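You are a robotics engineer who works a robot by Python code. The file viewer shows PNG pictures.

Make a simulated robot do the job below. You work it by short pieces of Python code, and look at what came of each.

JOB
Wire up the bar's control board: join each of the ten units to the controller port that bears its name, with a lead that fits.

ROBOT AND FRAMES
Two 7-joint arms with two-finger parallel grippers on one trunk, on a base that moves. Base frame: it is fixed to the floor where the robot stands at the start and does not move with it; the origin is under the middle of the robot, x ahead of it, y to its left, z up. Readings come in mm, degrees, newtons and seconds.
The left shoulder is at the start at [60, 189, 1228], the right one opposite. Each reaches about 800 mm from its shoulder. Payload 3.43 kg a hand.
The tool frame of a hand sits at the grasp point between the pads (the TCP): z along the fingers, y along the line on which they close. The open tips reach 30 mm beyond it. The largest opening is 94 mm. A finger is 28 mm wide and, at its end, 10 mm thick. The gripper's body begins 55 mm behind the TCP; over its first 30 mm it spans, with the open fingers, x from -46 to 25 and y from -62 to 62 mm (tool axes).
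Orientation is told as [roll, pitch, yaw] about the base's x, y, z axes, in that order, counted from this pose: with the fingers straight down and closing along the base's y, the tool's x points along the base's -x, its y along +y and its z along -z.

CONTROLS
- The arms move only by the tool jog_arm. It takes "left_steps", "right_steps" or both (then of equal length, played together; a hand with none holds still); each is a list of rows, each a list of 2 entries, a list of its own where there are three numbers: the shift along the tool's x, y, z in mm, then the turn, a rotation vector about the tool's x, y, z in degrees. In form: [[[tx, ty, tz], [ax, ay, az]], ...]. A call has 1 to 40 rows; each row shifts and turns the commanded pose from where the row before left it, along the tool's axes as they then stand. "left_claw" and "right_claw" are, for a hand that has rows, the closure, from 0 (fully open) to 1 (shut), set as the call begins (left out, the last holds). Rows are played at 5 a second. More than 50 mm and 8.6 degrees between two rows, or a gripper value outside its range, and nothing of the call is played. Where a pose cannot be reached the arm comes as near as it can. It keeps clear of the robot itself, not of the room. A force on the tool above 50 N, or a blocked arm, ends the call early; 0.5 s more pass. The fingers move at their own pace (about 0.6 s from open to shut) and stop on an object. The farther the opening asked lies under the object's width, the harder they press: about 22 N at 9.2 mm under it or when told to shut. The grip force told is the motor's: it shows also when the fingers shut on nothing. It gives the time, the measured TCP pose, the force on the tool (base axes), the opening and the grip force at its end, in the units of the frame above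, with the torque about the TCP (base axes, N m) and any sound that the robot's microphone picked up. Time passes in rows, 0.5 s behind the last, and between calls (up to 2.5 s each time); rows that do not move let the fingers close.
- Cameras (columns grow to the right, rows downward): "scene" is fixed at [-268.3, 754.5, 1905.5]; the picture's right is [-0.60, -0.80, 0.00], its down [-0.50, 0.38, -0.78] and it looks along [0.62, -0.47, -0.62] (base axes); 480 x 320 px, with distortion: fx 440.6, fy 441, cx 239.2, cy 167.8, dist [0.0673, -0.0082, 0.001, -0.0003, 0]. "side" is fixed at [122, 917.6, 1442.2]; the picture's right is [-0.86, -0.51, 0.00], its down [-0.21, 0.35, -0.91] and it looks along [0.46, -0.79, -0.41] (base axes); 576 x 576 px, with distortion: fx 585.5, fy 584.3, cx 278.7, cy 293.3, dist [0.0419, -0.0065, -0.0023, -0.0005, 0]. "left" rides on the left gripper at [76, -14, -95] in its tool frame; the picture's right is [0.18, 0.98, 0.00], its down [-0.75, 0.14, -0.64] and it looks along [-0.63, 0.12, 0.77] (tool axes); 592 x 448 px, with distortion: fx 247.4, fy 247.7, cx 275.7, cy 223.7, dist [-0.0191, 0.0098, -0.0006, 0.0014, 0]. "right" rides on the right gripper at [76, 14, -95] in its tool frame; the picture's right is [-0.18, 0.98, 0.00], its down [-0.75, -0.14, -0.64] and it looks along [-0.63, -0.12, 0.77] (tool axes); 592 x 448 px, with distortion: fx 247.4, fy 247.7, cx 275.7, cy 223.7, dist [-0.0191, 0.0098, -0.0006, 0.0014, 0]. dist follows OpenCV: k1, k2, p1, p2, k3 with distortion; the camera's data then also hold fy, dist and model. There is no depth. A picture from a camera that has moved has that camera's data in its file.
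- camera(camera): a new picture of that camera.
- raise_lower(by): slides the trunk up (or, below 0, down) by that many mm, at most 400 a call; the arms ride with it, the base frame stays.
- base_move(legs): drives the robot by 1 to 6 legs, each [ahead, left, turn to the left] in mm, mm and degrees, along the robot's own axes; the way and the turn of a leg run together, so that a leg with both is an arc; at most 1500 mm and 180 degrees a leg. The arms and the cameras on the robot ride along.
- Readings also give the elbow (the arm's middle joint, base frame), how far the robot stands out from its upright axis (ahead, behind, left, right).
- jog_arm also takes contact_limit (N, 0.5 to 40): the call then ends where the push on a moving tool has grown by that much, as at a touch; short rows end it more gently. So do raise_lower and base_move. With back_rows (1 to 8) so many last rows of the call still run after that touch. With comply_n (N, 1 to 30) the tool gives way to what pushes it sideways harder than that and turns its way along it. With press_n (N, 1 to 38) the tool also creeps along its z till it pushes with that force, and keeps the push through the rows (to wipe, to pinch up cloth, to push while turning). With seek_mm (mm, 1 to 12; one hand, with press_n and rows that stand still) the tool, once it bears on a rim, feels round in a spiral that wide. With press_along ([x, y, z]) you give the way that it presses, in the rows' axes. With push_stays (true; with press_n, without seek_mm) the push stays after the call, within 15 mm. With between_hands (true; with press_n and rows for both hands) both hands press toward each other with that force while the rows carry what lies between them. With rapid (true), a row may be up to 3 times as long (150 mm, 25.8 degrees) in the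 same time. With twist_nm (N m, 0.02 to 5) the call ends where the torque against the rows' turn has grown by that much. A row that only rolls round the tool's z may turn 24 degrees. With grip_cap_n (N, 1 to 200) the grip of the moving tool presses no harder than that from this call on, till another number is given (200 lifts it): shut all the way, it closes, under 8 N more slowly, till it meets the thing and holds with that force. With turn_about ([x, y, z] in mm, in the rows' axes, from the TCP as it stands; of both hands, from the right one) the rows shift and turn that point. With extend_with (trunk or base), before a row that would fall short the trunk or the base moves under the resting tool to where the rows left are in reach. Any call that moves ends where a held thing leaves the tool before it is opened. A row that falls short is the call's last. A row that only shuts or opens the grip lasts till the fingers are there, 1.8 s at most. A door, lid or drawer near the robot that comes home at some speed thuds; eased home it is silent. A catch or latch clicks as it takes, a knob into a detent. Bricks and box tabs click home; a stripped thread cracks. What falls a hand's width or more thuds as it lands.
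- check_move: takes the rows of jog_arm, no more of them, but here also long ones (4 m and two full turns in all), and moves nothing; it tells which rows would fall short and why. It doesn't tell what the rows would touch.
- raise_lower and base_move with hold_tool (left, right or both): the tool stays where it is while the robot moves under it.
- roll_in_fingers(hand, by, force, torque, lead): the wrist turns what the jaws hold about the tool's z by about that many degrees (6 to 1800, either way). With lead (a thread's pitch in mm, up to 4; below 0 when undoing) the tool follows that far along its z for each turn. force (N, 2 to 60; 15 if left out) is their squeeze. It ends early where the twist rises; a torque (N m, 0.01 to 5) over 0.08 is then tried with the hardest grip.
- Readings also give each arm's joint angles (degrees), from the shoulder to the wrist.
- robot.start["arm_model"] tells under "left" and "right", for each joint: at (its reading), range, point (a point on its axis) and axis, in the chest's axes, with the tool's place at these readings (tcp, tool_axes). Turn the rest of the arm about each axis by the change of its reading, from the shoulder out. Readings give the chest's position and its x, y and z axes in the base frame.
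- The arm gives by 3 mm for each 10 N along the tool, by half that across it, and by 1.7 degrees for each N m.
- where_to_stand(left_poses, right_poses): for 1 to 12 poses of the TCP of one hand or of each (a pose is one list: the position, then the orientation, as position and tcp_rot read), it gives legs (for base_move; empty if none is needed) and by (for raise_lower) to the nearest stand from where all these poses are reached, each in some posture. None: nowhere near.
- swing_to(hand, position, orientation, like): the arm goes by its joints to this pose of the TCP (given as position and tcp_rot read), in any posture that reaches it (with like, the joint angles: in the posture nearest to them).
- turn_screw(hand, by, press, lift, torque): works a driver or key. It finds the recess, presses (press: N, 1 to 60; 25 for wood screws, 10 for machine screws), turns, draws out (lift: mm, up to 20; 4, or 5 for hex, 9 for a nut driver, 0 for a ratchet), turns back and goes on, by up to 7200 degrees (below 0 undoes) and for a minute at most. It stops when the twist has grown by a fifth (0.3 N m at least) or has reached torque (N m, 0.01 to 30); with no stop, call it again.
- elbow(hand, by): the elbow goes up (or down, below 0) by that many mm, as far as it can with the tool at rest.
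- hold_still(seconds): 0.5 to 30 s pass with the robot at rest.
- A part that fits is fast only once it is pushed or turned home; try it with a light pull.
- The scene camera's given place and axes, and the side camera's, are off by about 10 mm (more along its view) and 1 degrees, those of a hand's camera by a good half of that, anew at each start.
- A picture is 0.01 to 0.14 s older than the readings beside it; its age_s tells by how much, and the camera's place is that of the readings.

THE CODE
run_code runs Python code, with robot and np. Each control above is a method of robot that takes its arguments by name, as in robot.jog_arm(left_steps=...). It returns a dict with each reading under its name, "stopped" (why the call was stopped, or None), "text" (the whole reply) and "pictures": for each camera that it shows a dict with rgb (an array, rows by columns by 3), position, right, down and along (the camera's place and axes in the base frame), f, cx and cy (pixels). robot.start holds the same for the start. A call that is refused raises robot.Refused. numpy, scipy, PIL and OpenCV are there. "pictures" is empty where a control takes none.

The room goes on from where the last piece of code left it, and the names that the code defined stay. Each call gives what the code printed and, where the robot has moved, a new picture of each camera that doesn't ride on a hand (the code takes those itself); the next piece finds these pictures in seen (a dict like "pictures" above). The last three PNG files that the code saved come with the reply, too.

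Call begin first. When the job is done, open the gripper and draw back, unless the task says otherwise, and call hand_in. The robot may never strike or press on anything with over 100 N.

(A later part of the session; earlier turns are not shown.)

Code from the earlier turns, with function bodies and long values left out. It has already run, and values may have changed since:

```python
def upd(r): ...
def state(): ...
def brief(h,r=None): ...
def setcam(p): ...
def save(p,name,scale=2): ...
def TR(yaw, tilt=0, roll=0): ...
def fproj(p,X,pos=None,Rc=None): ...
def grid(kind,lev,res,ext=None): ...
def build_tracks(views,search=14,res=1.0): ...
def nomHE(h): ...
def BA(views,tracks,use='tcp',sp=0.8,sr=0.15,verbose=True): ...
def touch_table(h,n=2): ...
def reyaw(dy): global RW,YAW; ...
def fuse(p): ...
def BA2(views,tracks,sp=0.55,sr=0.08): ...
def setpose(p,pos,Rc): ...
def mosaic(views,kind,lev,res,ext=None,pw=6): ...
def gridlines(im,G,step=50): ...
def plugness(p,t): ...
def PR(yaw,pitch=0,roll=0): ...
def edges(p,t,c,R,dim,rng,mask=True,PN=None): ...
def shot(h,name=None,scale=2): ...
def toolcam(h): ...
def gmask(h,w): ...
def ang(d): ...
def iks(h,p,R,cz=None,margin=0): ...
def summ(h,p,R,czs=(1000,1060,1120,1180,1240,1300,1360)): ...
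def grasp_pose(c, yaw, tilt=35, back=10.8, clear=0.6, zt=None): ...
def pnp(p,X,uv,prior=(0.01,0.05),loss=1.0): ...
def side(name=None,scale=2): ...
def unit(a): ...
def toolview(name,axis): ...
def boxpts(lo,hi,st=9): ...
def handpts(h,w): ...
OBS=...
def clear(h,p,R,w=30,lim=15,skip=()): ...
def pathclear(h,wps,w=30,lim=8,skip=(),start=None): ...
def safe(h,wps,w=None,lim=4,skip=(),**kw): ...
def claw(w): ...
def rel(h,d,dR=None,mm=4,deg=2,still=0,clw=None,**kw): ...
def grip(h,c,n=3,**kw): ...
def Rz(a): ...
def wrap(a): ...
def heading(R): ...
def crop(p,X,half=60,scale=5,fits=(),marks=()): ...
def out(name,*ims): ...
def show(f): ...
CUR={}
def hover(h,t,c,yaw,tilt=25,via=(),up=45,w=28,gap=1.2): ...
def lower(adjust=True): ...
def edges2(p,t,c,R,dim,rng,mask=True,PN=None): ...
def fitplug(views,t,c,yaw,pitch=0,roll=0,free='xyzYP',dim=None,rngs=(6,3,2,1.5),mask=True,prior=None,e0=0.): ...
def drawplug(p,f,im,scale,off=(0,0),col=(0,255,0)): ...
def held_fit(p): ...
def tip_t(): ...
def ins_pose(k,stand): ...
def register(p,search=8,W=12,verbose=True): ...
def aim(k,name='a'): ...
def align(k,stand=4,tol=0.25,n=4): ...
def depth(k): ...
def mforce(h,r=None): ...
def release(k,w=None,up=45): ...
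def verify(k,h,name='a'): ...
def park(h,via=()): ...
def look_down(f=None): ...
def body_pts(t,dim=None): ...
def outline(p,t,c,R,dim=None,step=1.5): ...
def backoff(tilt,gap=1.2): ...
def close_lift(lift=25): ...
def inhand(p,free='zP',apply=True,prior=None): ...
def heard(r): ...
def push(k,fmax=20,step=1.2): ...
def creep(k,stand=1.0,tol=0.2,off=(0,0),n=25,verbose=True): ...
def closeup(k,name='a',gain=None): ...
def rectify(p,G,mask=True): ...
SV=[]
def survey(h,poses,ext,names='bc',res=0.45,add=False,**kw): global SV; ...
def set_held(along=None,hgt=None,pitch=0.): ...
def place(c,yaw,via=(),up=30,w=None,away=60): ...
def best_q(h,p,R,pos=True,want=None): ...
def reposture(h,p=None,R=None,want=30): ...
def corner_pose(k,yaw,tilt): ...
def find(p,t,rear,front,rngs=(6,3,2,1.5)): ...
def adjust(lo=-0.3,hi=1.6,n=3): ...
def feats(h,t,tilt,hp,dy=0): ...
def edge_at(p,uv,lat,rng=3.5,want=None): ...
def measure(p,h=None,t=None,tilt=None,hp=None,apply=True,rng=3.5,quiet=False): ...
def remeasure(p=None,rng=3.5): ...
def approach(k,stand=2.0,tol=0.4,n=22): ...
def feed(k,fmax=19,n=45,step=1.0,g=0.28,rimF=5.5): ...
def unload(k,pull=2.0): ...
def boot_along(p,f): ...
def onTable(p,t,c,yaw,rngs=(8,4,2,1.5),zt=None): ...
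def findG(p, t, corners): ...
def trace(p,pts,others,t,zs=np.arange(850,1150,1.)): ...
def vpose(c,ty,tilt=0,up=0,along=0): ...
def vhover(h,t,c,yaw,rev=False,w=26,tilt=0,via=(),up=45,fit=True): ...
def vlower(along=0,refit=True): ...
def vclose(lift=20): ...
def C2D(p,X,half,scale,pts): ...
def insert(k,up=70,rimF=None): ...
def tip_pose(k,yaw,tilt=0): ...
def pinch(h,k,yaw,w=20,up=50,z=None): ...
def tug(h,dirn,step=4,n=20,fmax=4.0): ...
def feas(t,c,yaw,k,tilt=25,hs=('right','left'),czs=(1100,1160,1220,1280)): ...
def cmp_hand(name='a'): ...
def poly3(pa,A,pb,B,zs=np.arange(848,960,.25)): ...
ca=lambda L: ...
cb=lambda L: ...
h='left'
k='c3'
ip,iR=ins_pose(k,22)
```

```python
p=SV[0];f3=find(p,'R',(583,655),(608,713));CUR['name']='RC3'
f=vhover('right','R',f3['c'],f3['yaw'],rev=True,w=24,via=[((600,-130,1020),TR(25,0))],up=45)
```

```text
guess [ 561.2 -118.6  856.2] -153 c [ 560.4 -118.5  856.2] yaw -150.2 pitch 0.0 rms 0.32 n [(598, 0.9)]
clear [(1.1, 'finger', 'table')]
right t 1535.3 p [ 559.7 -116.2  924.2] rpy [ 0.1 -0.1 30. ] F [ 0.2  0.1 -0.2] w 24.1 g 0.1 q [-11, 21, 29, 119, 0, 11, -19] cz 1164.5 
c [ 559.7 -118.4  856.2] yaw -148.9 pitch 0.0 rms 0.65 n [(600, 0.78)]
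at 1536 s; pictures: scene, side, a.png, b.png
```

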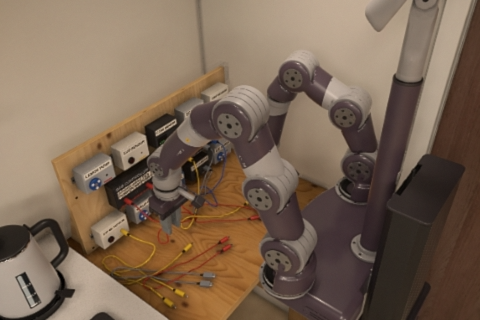

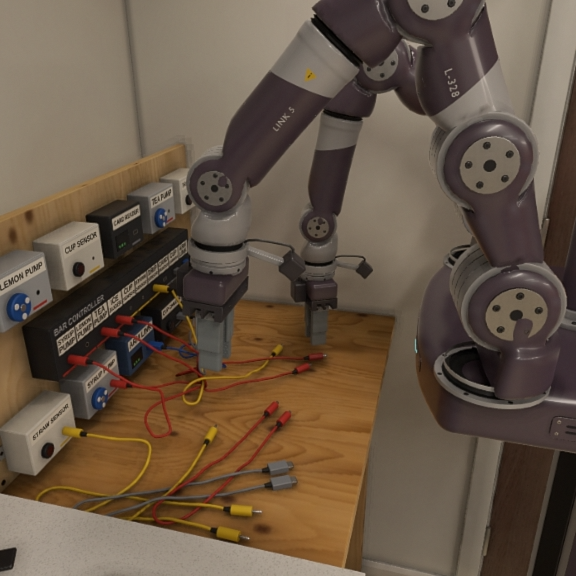

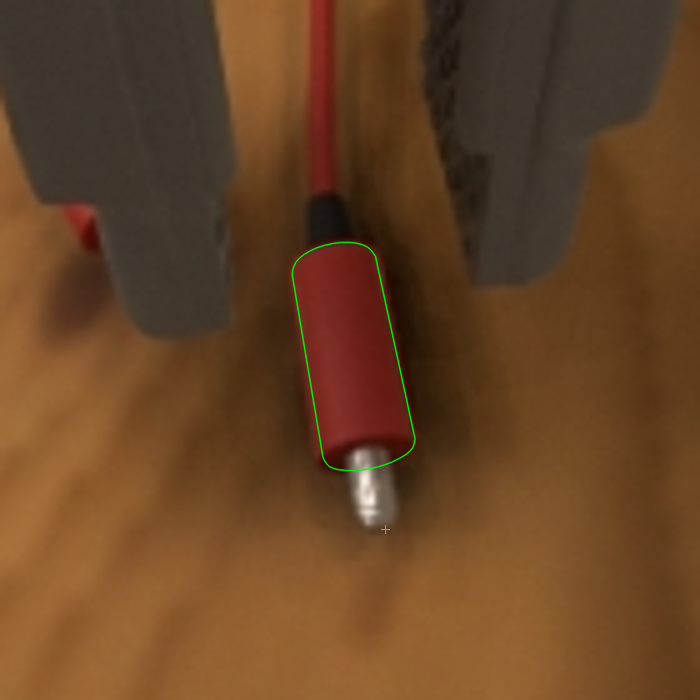

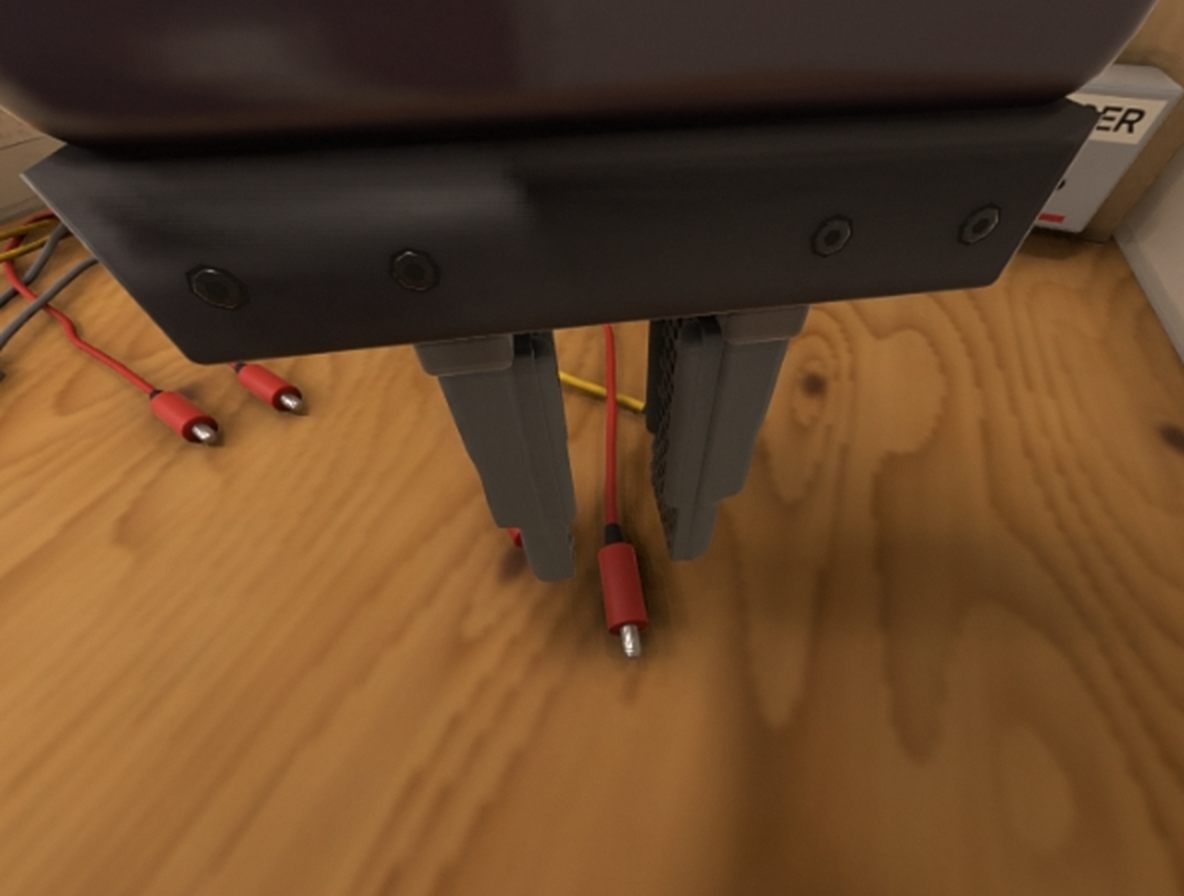

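```python
h='right'
vlower(along=-2);vclose(15)
pp=place([705,-215],-70,via=[((600,-160,940),TR(55,0)),((670,-205,935),TR(90,0))],up=15,w=22,away=70)
```

```text
17 up c [ 560.  -118.6  856.2] yaw -151.2 pitch 0.0 rms 0.72 n [(601, 0.73)]
right t 1541.2 p [ 560.  -120.7  879.1] rpy [ 0.1 -0.1 30.8] F [ 0.   1.2 -0.1] w 24.1 g 0.0 q [-11, 28, 33, 115, 1, 4, -21] cz 1164.5 STOP: stopped in row 10 (right hand): the force on the tool changed by as much as was asked; the commanded pose now lies on the row's line, as far along as the tool got
tip z [ 559.  -120.2   -1. ]
right t 1543.7 p [ 558.9 -120.4  880.6] rpy [ 0.1  0.  30.8] F [-0.   0.3  1. ] w 11.8 g 22.5 q [-11, 28, 33, 115, 1, 4, -21] cz 1164.5 
right t 1545.9 p [ 557.8 -120.7  895.6] rpy [ 0.1  0.  30.8] F [-0.6 -0.  -0.1] w 11.8 g 22.1 q [-11, 25, 32, 117, 0, 7, -21] cz 1164.5 
right t 1558.5 p [ 705.5 -216.3  881.8] rpy [  0.2   0.5 110.1] F [0.5 0.4 0.5] w 11.8 g 22.3 q [5, 46, 19, 88, -1, 27, -115] cz 1165.0 STOP: stopped in row 8 (right hand): the force on the tool changed by as much as was asked; the commanded pose now lies on the row's line, as far along as the tool got
at 1563 s; pictures: scene, side, a.png, c.png, b.png
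```

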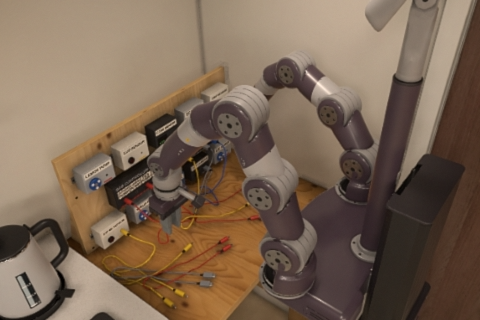

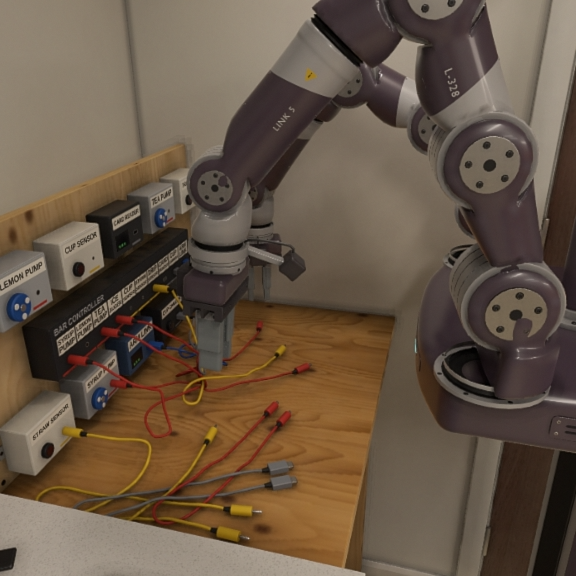

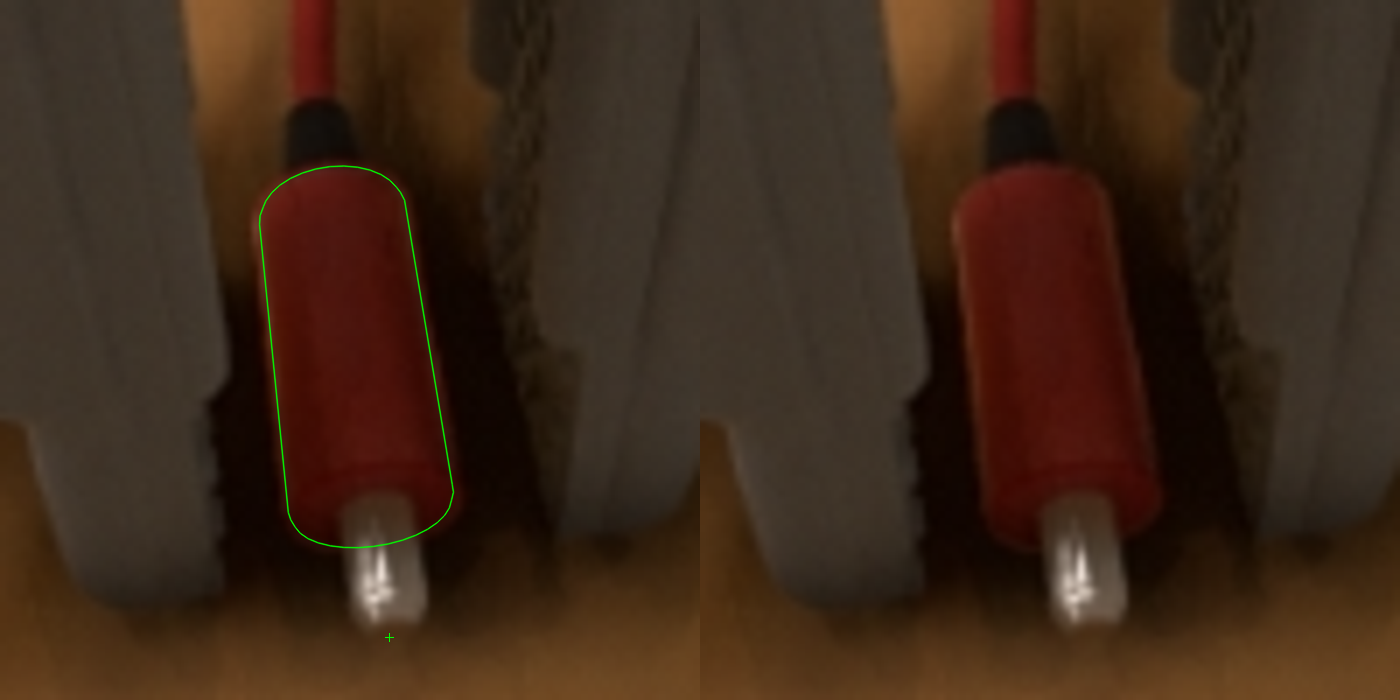

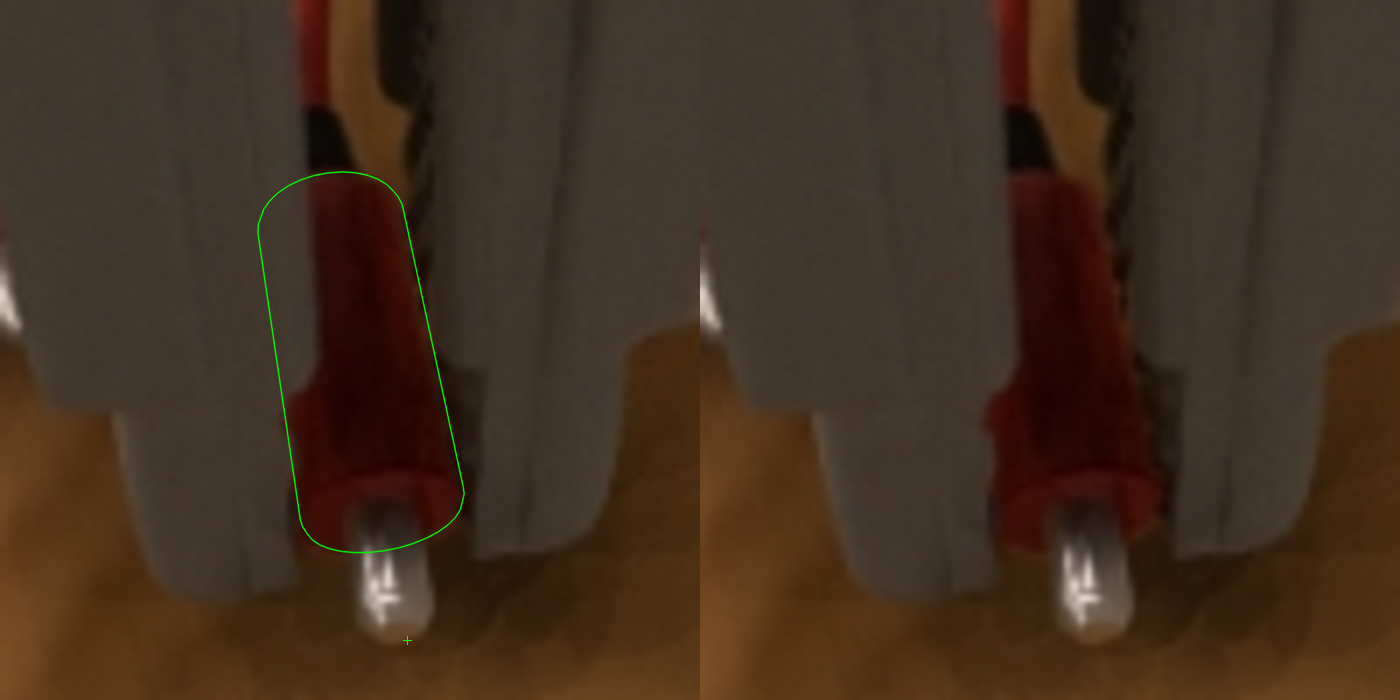

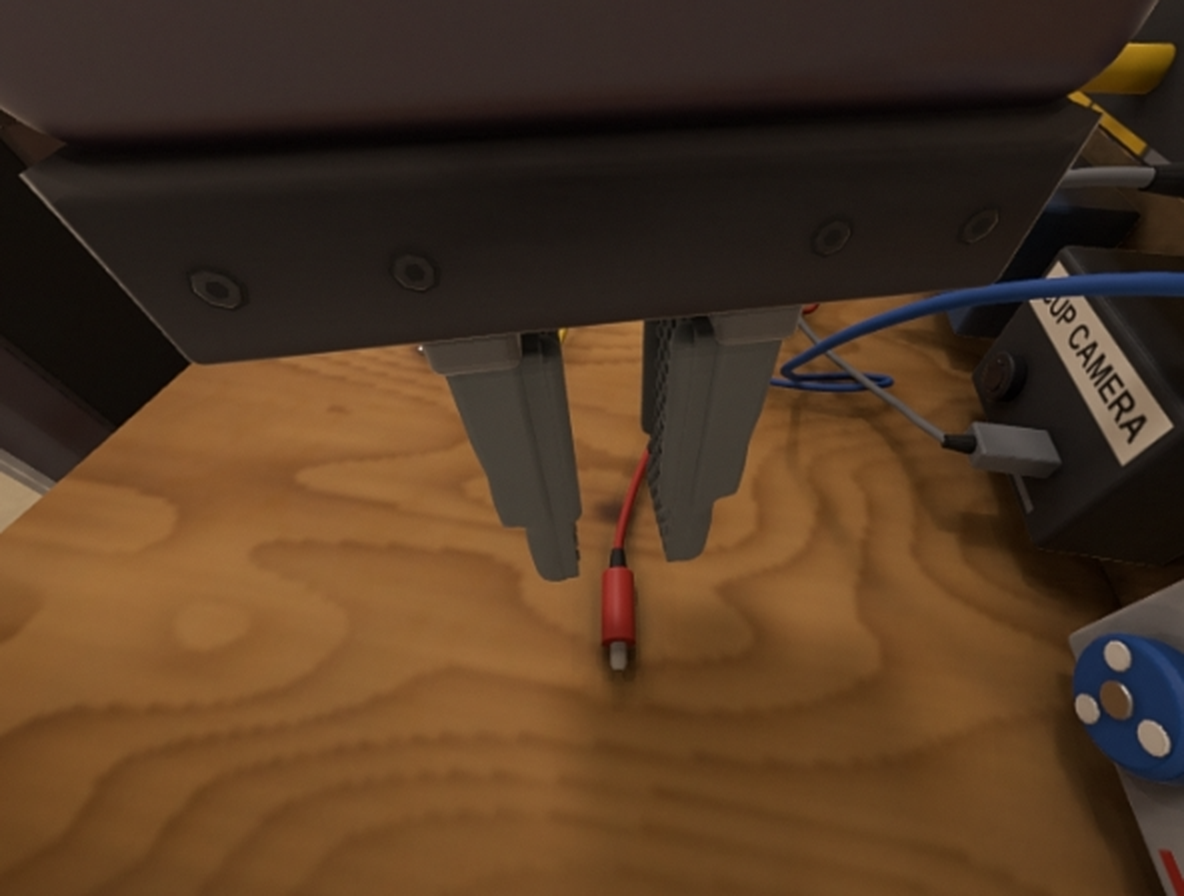

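```python
f3=find(pp,'R',(618,572),(618,642))
f=hover('right','R',f3['c'],f3['yaw'],25,via=[((665,-175,1000),TR(100,0)),((650,-170,1010),TR(10,0)),((670,-190,990),TR(-60,15))],w=22,up=45)
```

```text
guess [ 703.1 -213.7  856.2] -79 c [ 702.9 -214.3  856.2] yaw -78.0 pitch 0.0 rms 0.61 n [(604, 0.82)]
clear [(1.1, 'finger', 'table')]
right t 1570.3 p [ 703.  -201.7  928.6] rpy [  0.  -24.4 -78.2] F [-0.1  0.   0.2] w 21.7 g 0.1 q [-8, 32, 34, 84, -44, 36, 123] cz 1165.0 
c [ 704.3 -214.5  856.2] yaw -78.2 pitch 0.0 rms 0.52 n [(605, 0.68)]
at 1571 s; pictures: scene, side, a.png, b.png
```

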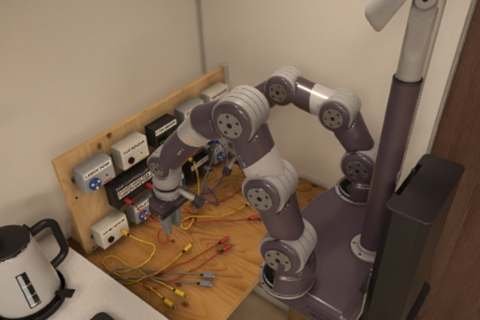

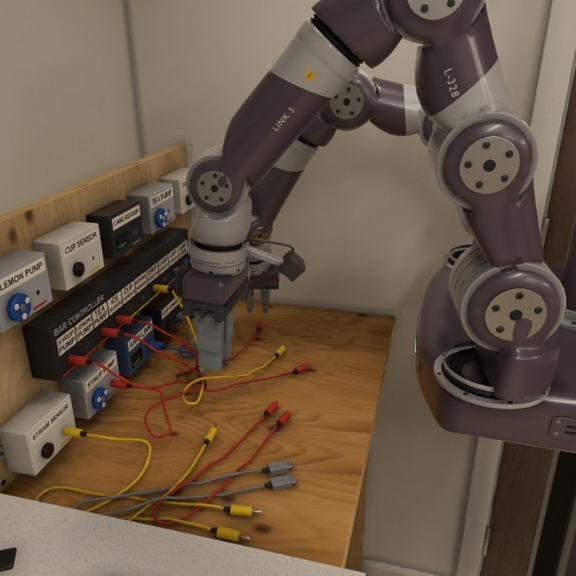

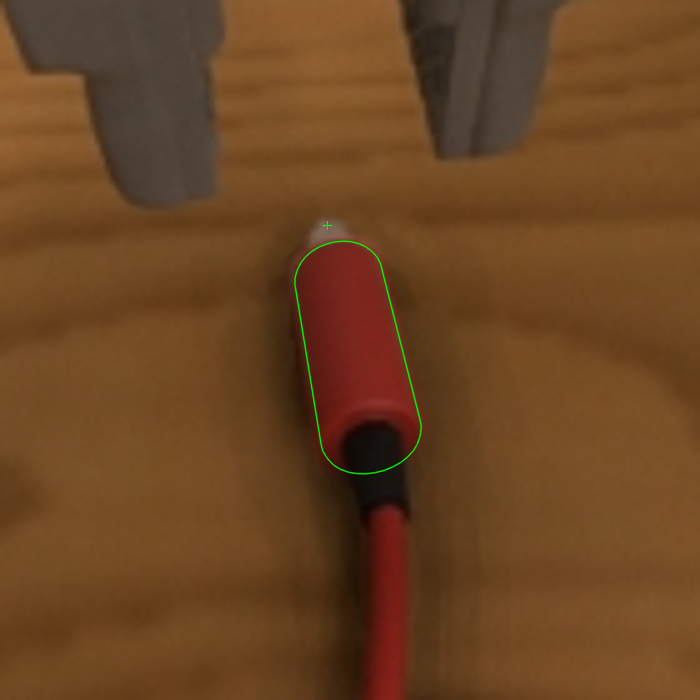

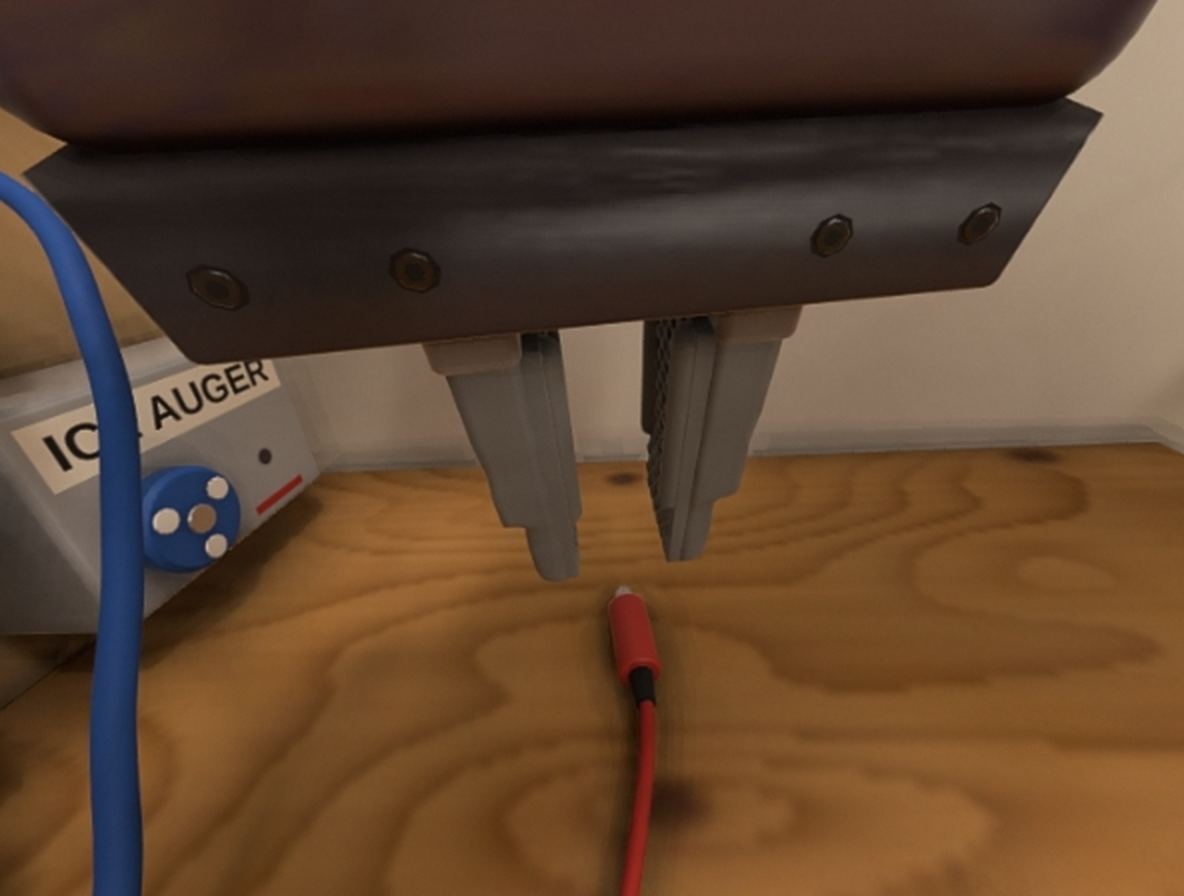

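```python
lower();adjust();close_lift(25)
```

```text
16 up c [ 704.6 -213.3  856.2] yaw -78.6 pitch 0.0 rms 0.61 n [(606, 0.81)]
right t 1576.7 p [ 700.6 -201.9  883.4] rpy [  0. -25. -78.] F [0.6 0.2 0.6] w 21.7 g 0.0 q [-8, 37, 37, 80, -49, 34, 130] cz 1165.0 STOP: stopped in row 10 (right hand): the force on the tool changed by as much as was asked; the commanded pose now lies on the row's line, as far along as the tool got
corner z -0.3
c [ 703.7 -214.5  856.6] yaw -78.4 pitch 0.0 rms 0.54 n [(607, 0.56)]
plug middle from corner: along 13.4 (want 12.8) side 0.1 up 6.8 yaw diff -0.4
right t 1578.7 p [ 701.9 -201.9  882.3] rpy [  0. -25. -78.] F [-0.5  0.   0.4] w 11.5 g 22.0 q [-8, 38, 37, 80, -49, 34, 129] cz 1165.0 
right t 1581.5 p [ 700.9 -201.6  908.9] rpy [ -0.  -24.9 -78. ] F [-0.1  0.7  0.5] w 11.5 g 22.6 q [-8, 34, 36, 82, -47, 35, 126] cz 1165.0
at 1582 s; pictures: scene, side, a.png, b.png
```

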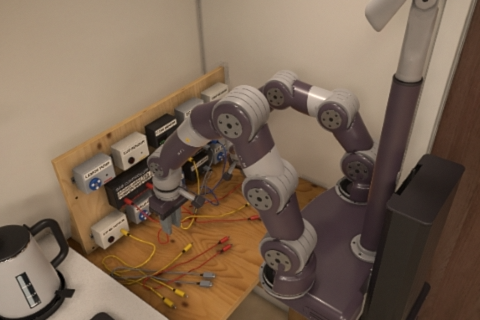

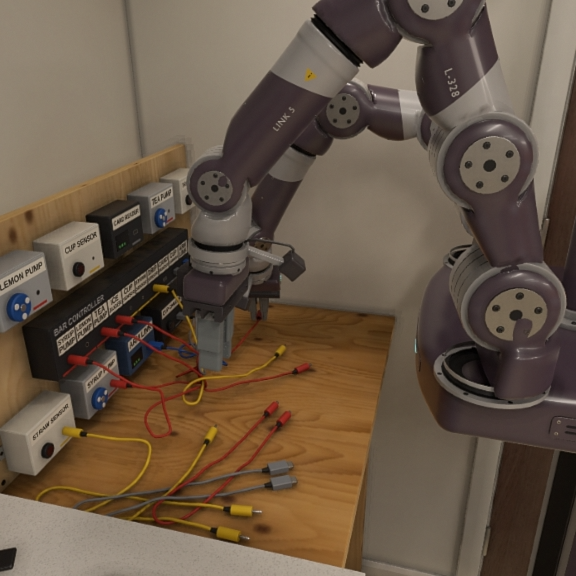

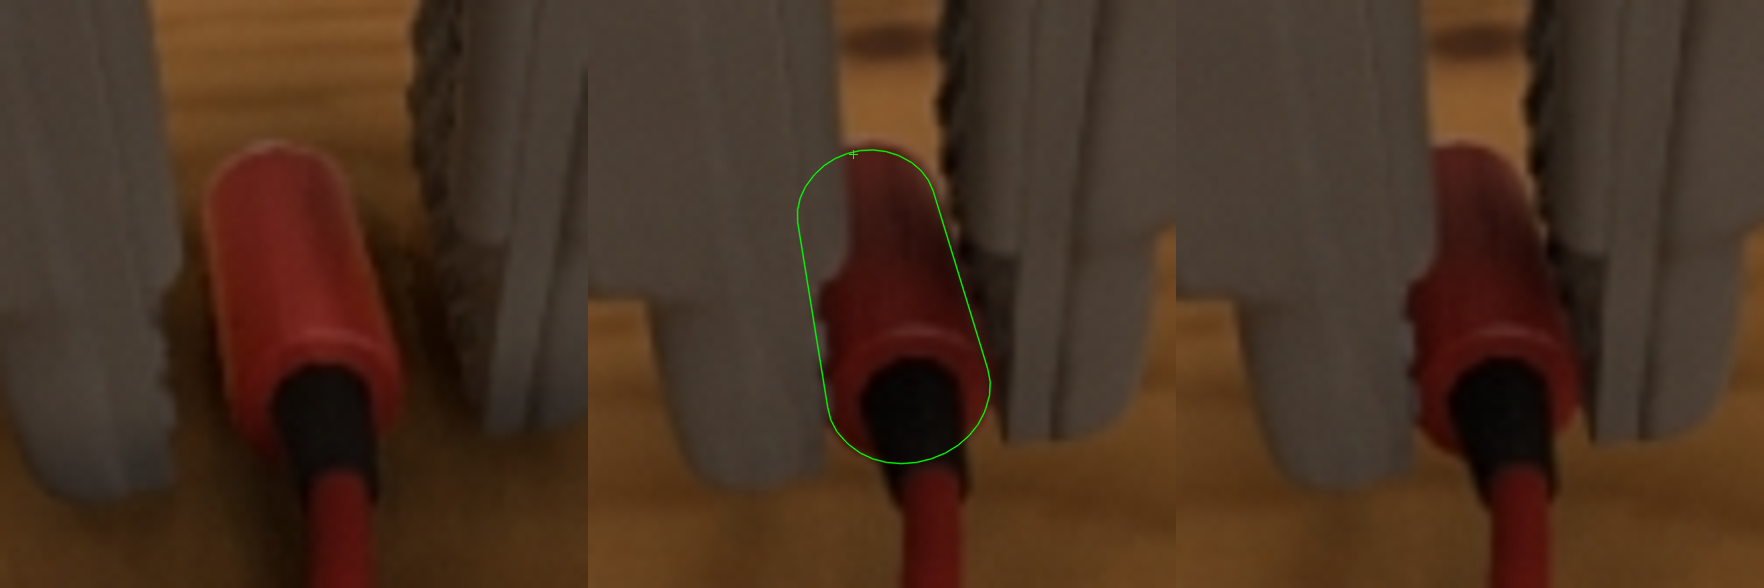

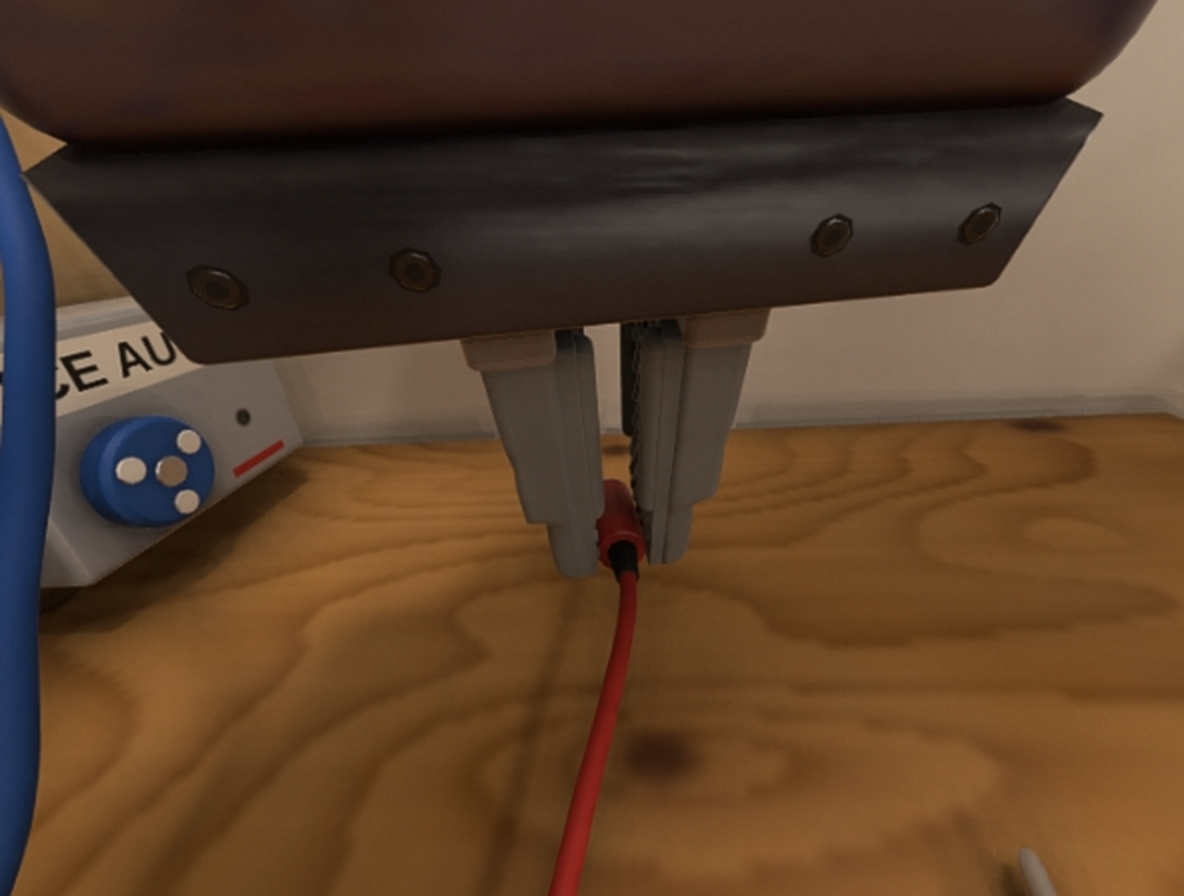

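```python
h='right';k='b4';ip,iR=ins_pose(k,22);print(ip,clear(h,ip,iR,12,lim=30),OBS.get('wall'));print({n:(P.min(0).round(),P.max(0).round()) for n,P in handpts(h,22).items()})
safe(h,[((690,-215,925),TR(-40,25)),((720,-250,925),TR(-8,25))],contact_limit=3);state();p=shot(h,'b');print(mforce(h))
```

```text
[ 798.45 -274.5   923.26] [(20.7, 'finger', 'discb4'), (24.5, 'housing', 'wall'), (28.7, 'wrist', 'wall')] ([100, -500, 0], [1100, -346, 2500])
{'finger': (array([-14., -26., -55.]), array([14., 26., 30.])), 'housing': (array([ -24.,  -47., -105.]), array([ 24.,  47., -55.])), 'block': (array([-46., -16., -97.]), array([-24.,  16., -60.])), 'wrist': (array([ -42.,  -43., -225.]), array([  43.,   43., -105.])), 'camera': (array([  35.,   -6., -135.]), array([ 92.,  27., -80.]))}
right t 1585.3 p [ 720.2 -248.8  925.1] rpy [ -0.1 -24.8  -8.4] F [ 1.2 -0.5 -0.6] w 11.5 g 22.2 q [10, 20, 48, 88, -97, -1, 96] cz 1165.0 
[-0.22  0.31  0.26]
at 1586 s; pictures: scene, side, b.png
```

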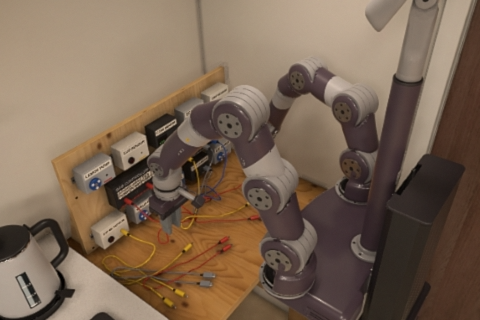

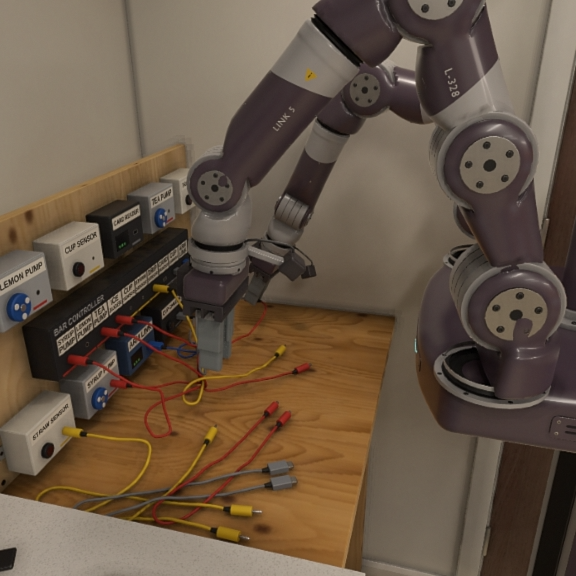

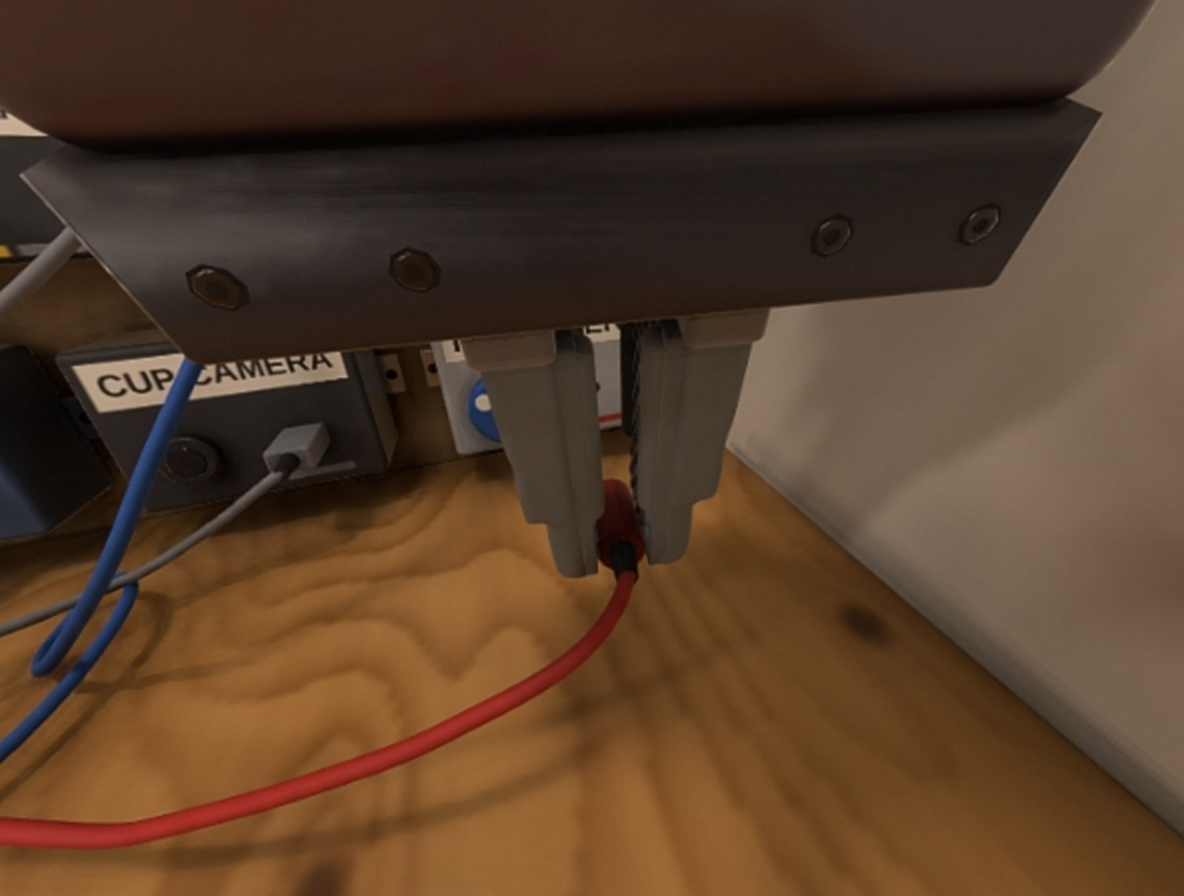

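```python
safe(h,[((715,-240,928),TR(-28,25))],contact_limit=3)
upd(robot.raise_lower(by=-55,hold_tool=h));brief(h)
r=upd(robot.elbow(hand=h,by=-25));brief(h);print(r['text'][:600])
```

```text
right t 1587.2 p [ 714.4 -239.3  927.3] rpy [ -0.1 -25.2 -27.7] F [ 0.6  0.3 -1.1] w 11.5 g 22.4 q [4, 21, 45, 90, -83, 10, 105] cz 1165.0 
right t 1588.7 p [ 714.8 -239.2  927.6] rpy [ -0.2 -25.1 -27.5] F [0.4 0.4 0.6] w 11.5 g 22.0 q [4, 26, 20, 108, -72, 10, 93] cz 1111.4 
right t 1590.0 p [ 716.  -239.8  927.6] rpy [ -0.2 -25.2 -27.5] F [ 0.3 -0.4  0. ] w 11.5 g 21.4 q [4, 11, 46, 90, -46, 14, 66] cz 1108.3 
t: 1590.0
left_position: [521.9, 408.1, 1026.1]
left_tcp_rot: [-0.4, -4.8, 15.7]
left_force: [0.6, 0.2, 0.2]
left_torque: [0.04, 0.02, 0.0]
left_width: 21.9
left_grasp_force: 0.0
left_joint angles: [9.1, 17.3, -7.1, 128.0, 2.0, 36.9, -10.3]
left_elbow: [313.2, 318.3, 1409.3]
right_position: [754.0, -40.1, 927.6]
right_tcp_rot: [-0.2, -25.2, -12.0]
right_force: [0.4, -0.3, 0.0]
right_torque: [0.02, 0.01, -0.02]
right_width: 11.5
right_grasp_force: 21.4
right_joint angles: [4.1, 11.3, 45.6, 90.0, -45.8, 13.7, 66.1]
right_elbow: [495.2, -58.3, 1322.1]
trunk travel left (down, up): [-682.0, 308.0]
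at 1590 s; pictures: scene, side
```

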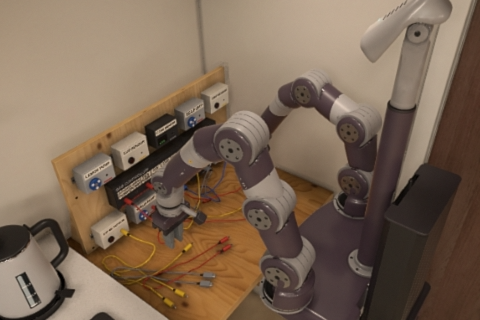

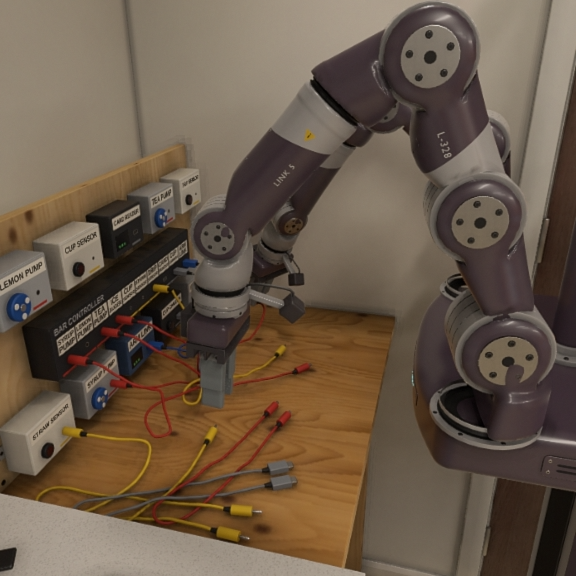

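```python
safe(h,[((750,-262,925),TR(-10,25)),(ip-[18,0,0],iR),(ip,iR)],contact_limit=3);state();brief(h);print(mforce(h));aim(k,'c');cmp_hand();save(CUR['pic'],'b')
```

```text
right t 1594.1 p [ 797.1 -275.6  923.6] rpy [  0.3 -25.   -0.2] F [ 0.3 -0.3  0.9] w 11.5 g 22.2 q [13, 41, 9, 92, 24, 15, -35] cz 1108.2 
right t 1594.6 p [ 796.8 -275.4  923.5] rpy [  0.2 -25.   -0.3] F [-0.4  0.3  0.1] w 11.5 g 22.3 q [13, 41, 9, 92, 24, 15, -35] cz 1108.2 
[-0.38  0.14  0.19]
register n 11 med 0.13 dtcp [0.71 0.49 0.63] drot [-0.01 -0.01  0.01]
socket - tip [23.44  1.   -0.78] axis yaw -0.2 pitch 0.0
at 1595 s; pictures: scene, side, c.png, a.png, b.png
```

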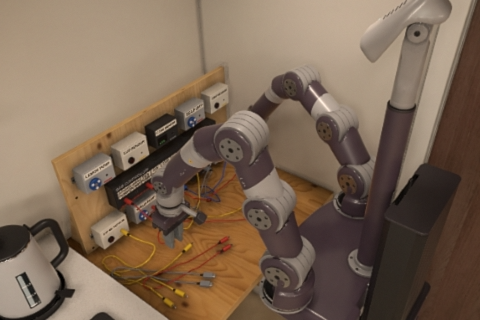

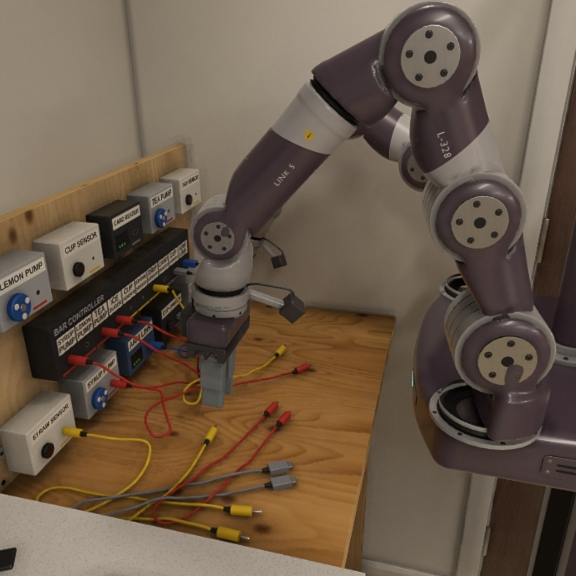

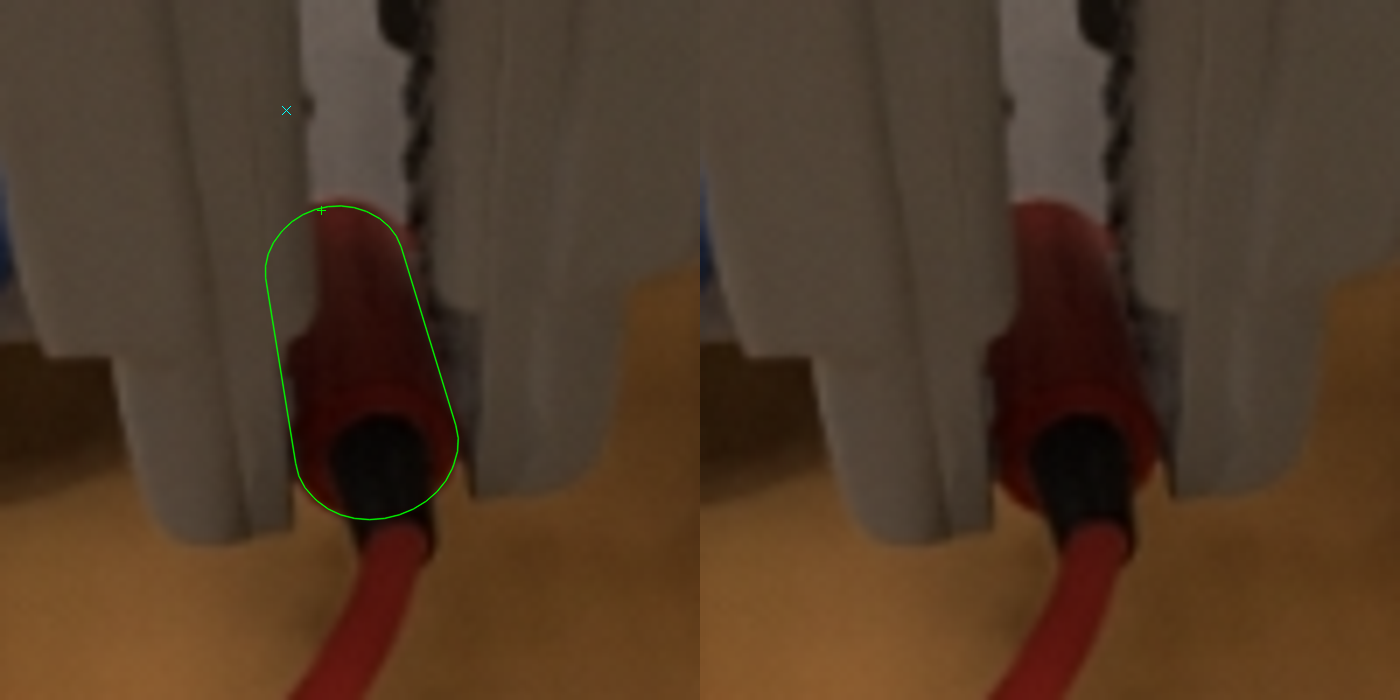

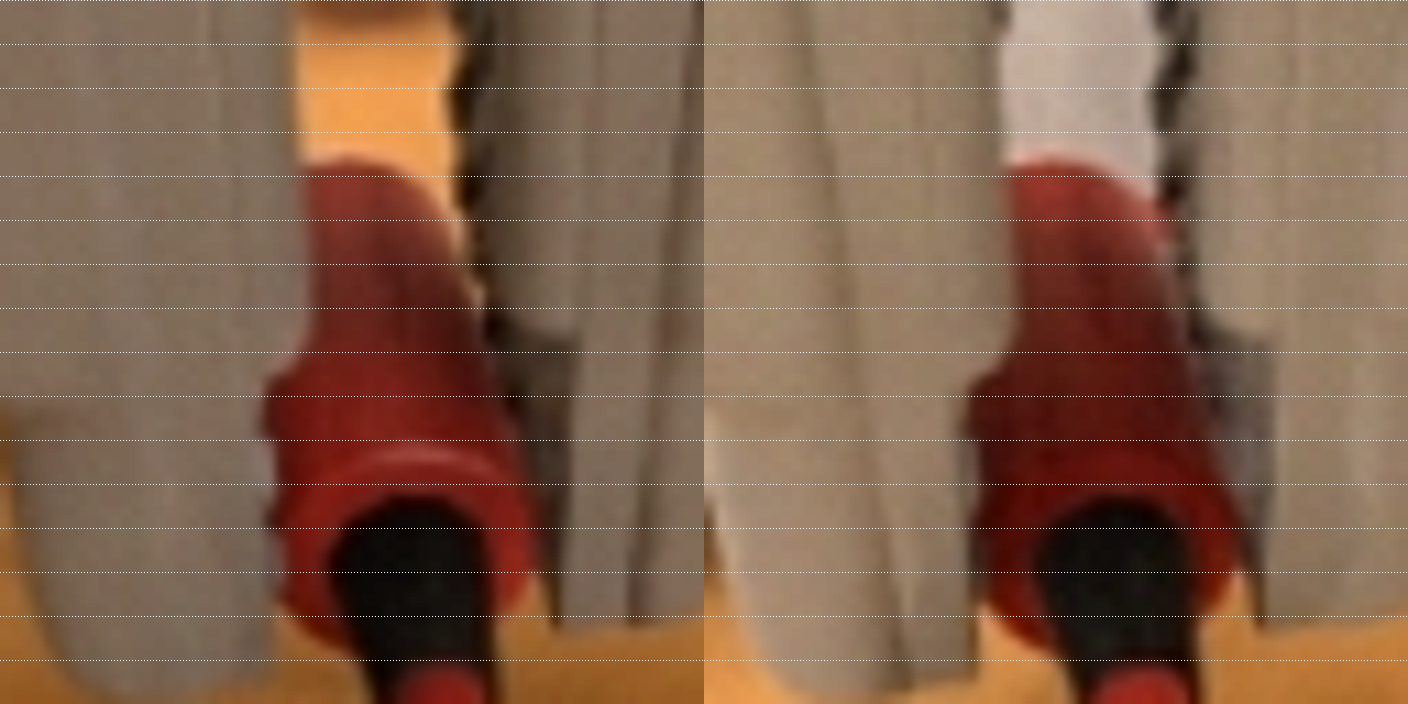

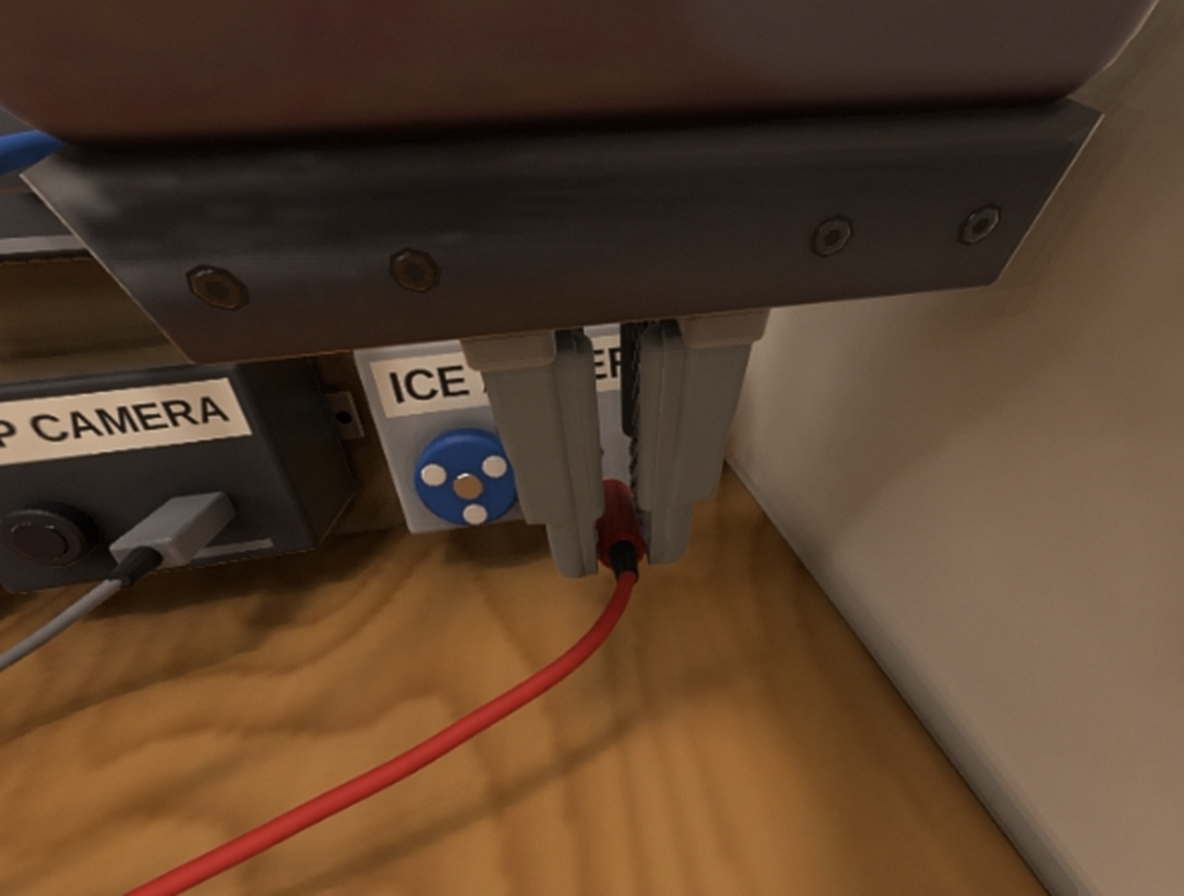

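```python
insert('b4',up=50)
```

```text
approach [[23.4, 1.0, -0.8], [11.2, -1.2, 1.3], [7.0, -0.3, 0.3], [5.5, 0.6, -0.5], [3.8, -0.6, 0.0], [1.3, -0.4, -0.1]] rot err 0.2
[0,0,0][-0.6,0.3,-0.1] [0,0,0][0.5,0.1,-0.0] [-1,2,0][0.4,0.5,0.0] [-1,1,0][1.1,0.6,0.0] [-2,0,0][2.0,0.7,-0.0] [-3,-1,0][2.7,0.7,-0.0] [-5,-1,1][4.0,0.7,-0.1] [-5,-1,1][4.0,0.7,-0.0] [-8,0,1][4.7,0.6,0.0] [-7,1,1][4.6,0.5,0.0] [-9,1,1][5.1,0.6,-0.0] [-10,0,0][5.5,0.7,-0.1] [-10,0,0][5.4,0.7,-0.1] [-12,0,0][5.8,0.6,-0.0] [-9,0,0][8.4,0.6,-0.1] [-9,0,0][9.2,0.6,-0.0]SNAP [-10,-1,2][10.0,0.6,-0.0] [-12,-2,0][9.5,0.5,0.1] [-13,-1,0][9.8,0.5,0.0] [-17,0,1][10.1,0.7,-0.1]
['heard: snap']
snap
right t 1617.5 p [ 830.5 -273.5  924.9] rpy [  0.4 -24.   -0.2] F [-16.5  -0.7   0.5] w 11.5 g 21.9 q [12, 49, 5, 82, 14, 22, -24] cz 1109.4 
pull test [2.8 1.2 0.2] depth [9.92 0.57 0.08] was [10.1   0.65 -0.15] []
right t 1624.7 p [ 830.8 -275.   924.1] rpy [  0.3 -25.   -0.2] F [-0.1  0.   0.8] w 21.7 g 0.1 q [12, 47, 6, 84, 17, 19, -27] cz 1107.4 
right t 1628.5 p [ 791.9 -274.5  974.3] rpy [  0.3 -25.1  -0.3] F [0.3 0.  0.5] w 21.7 g 0.1 q [13, 36, 7, 94, 17, 20, -29] cz 1108.8 
register n 18 med 0.16 dtcp [ 0.46  0.01 -0.64] drot [ 0.02  0.07 -0.02]
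seat gap -1.6
at 1629 s; pictures: scene, side, c.png, a.png, b.png
```

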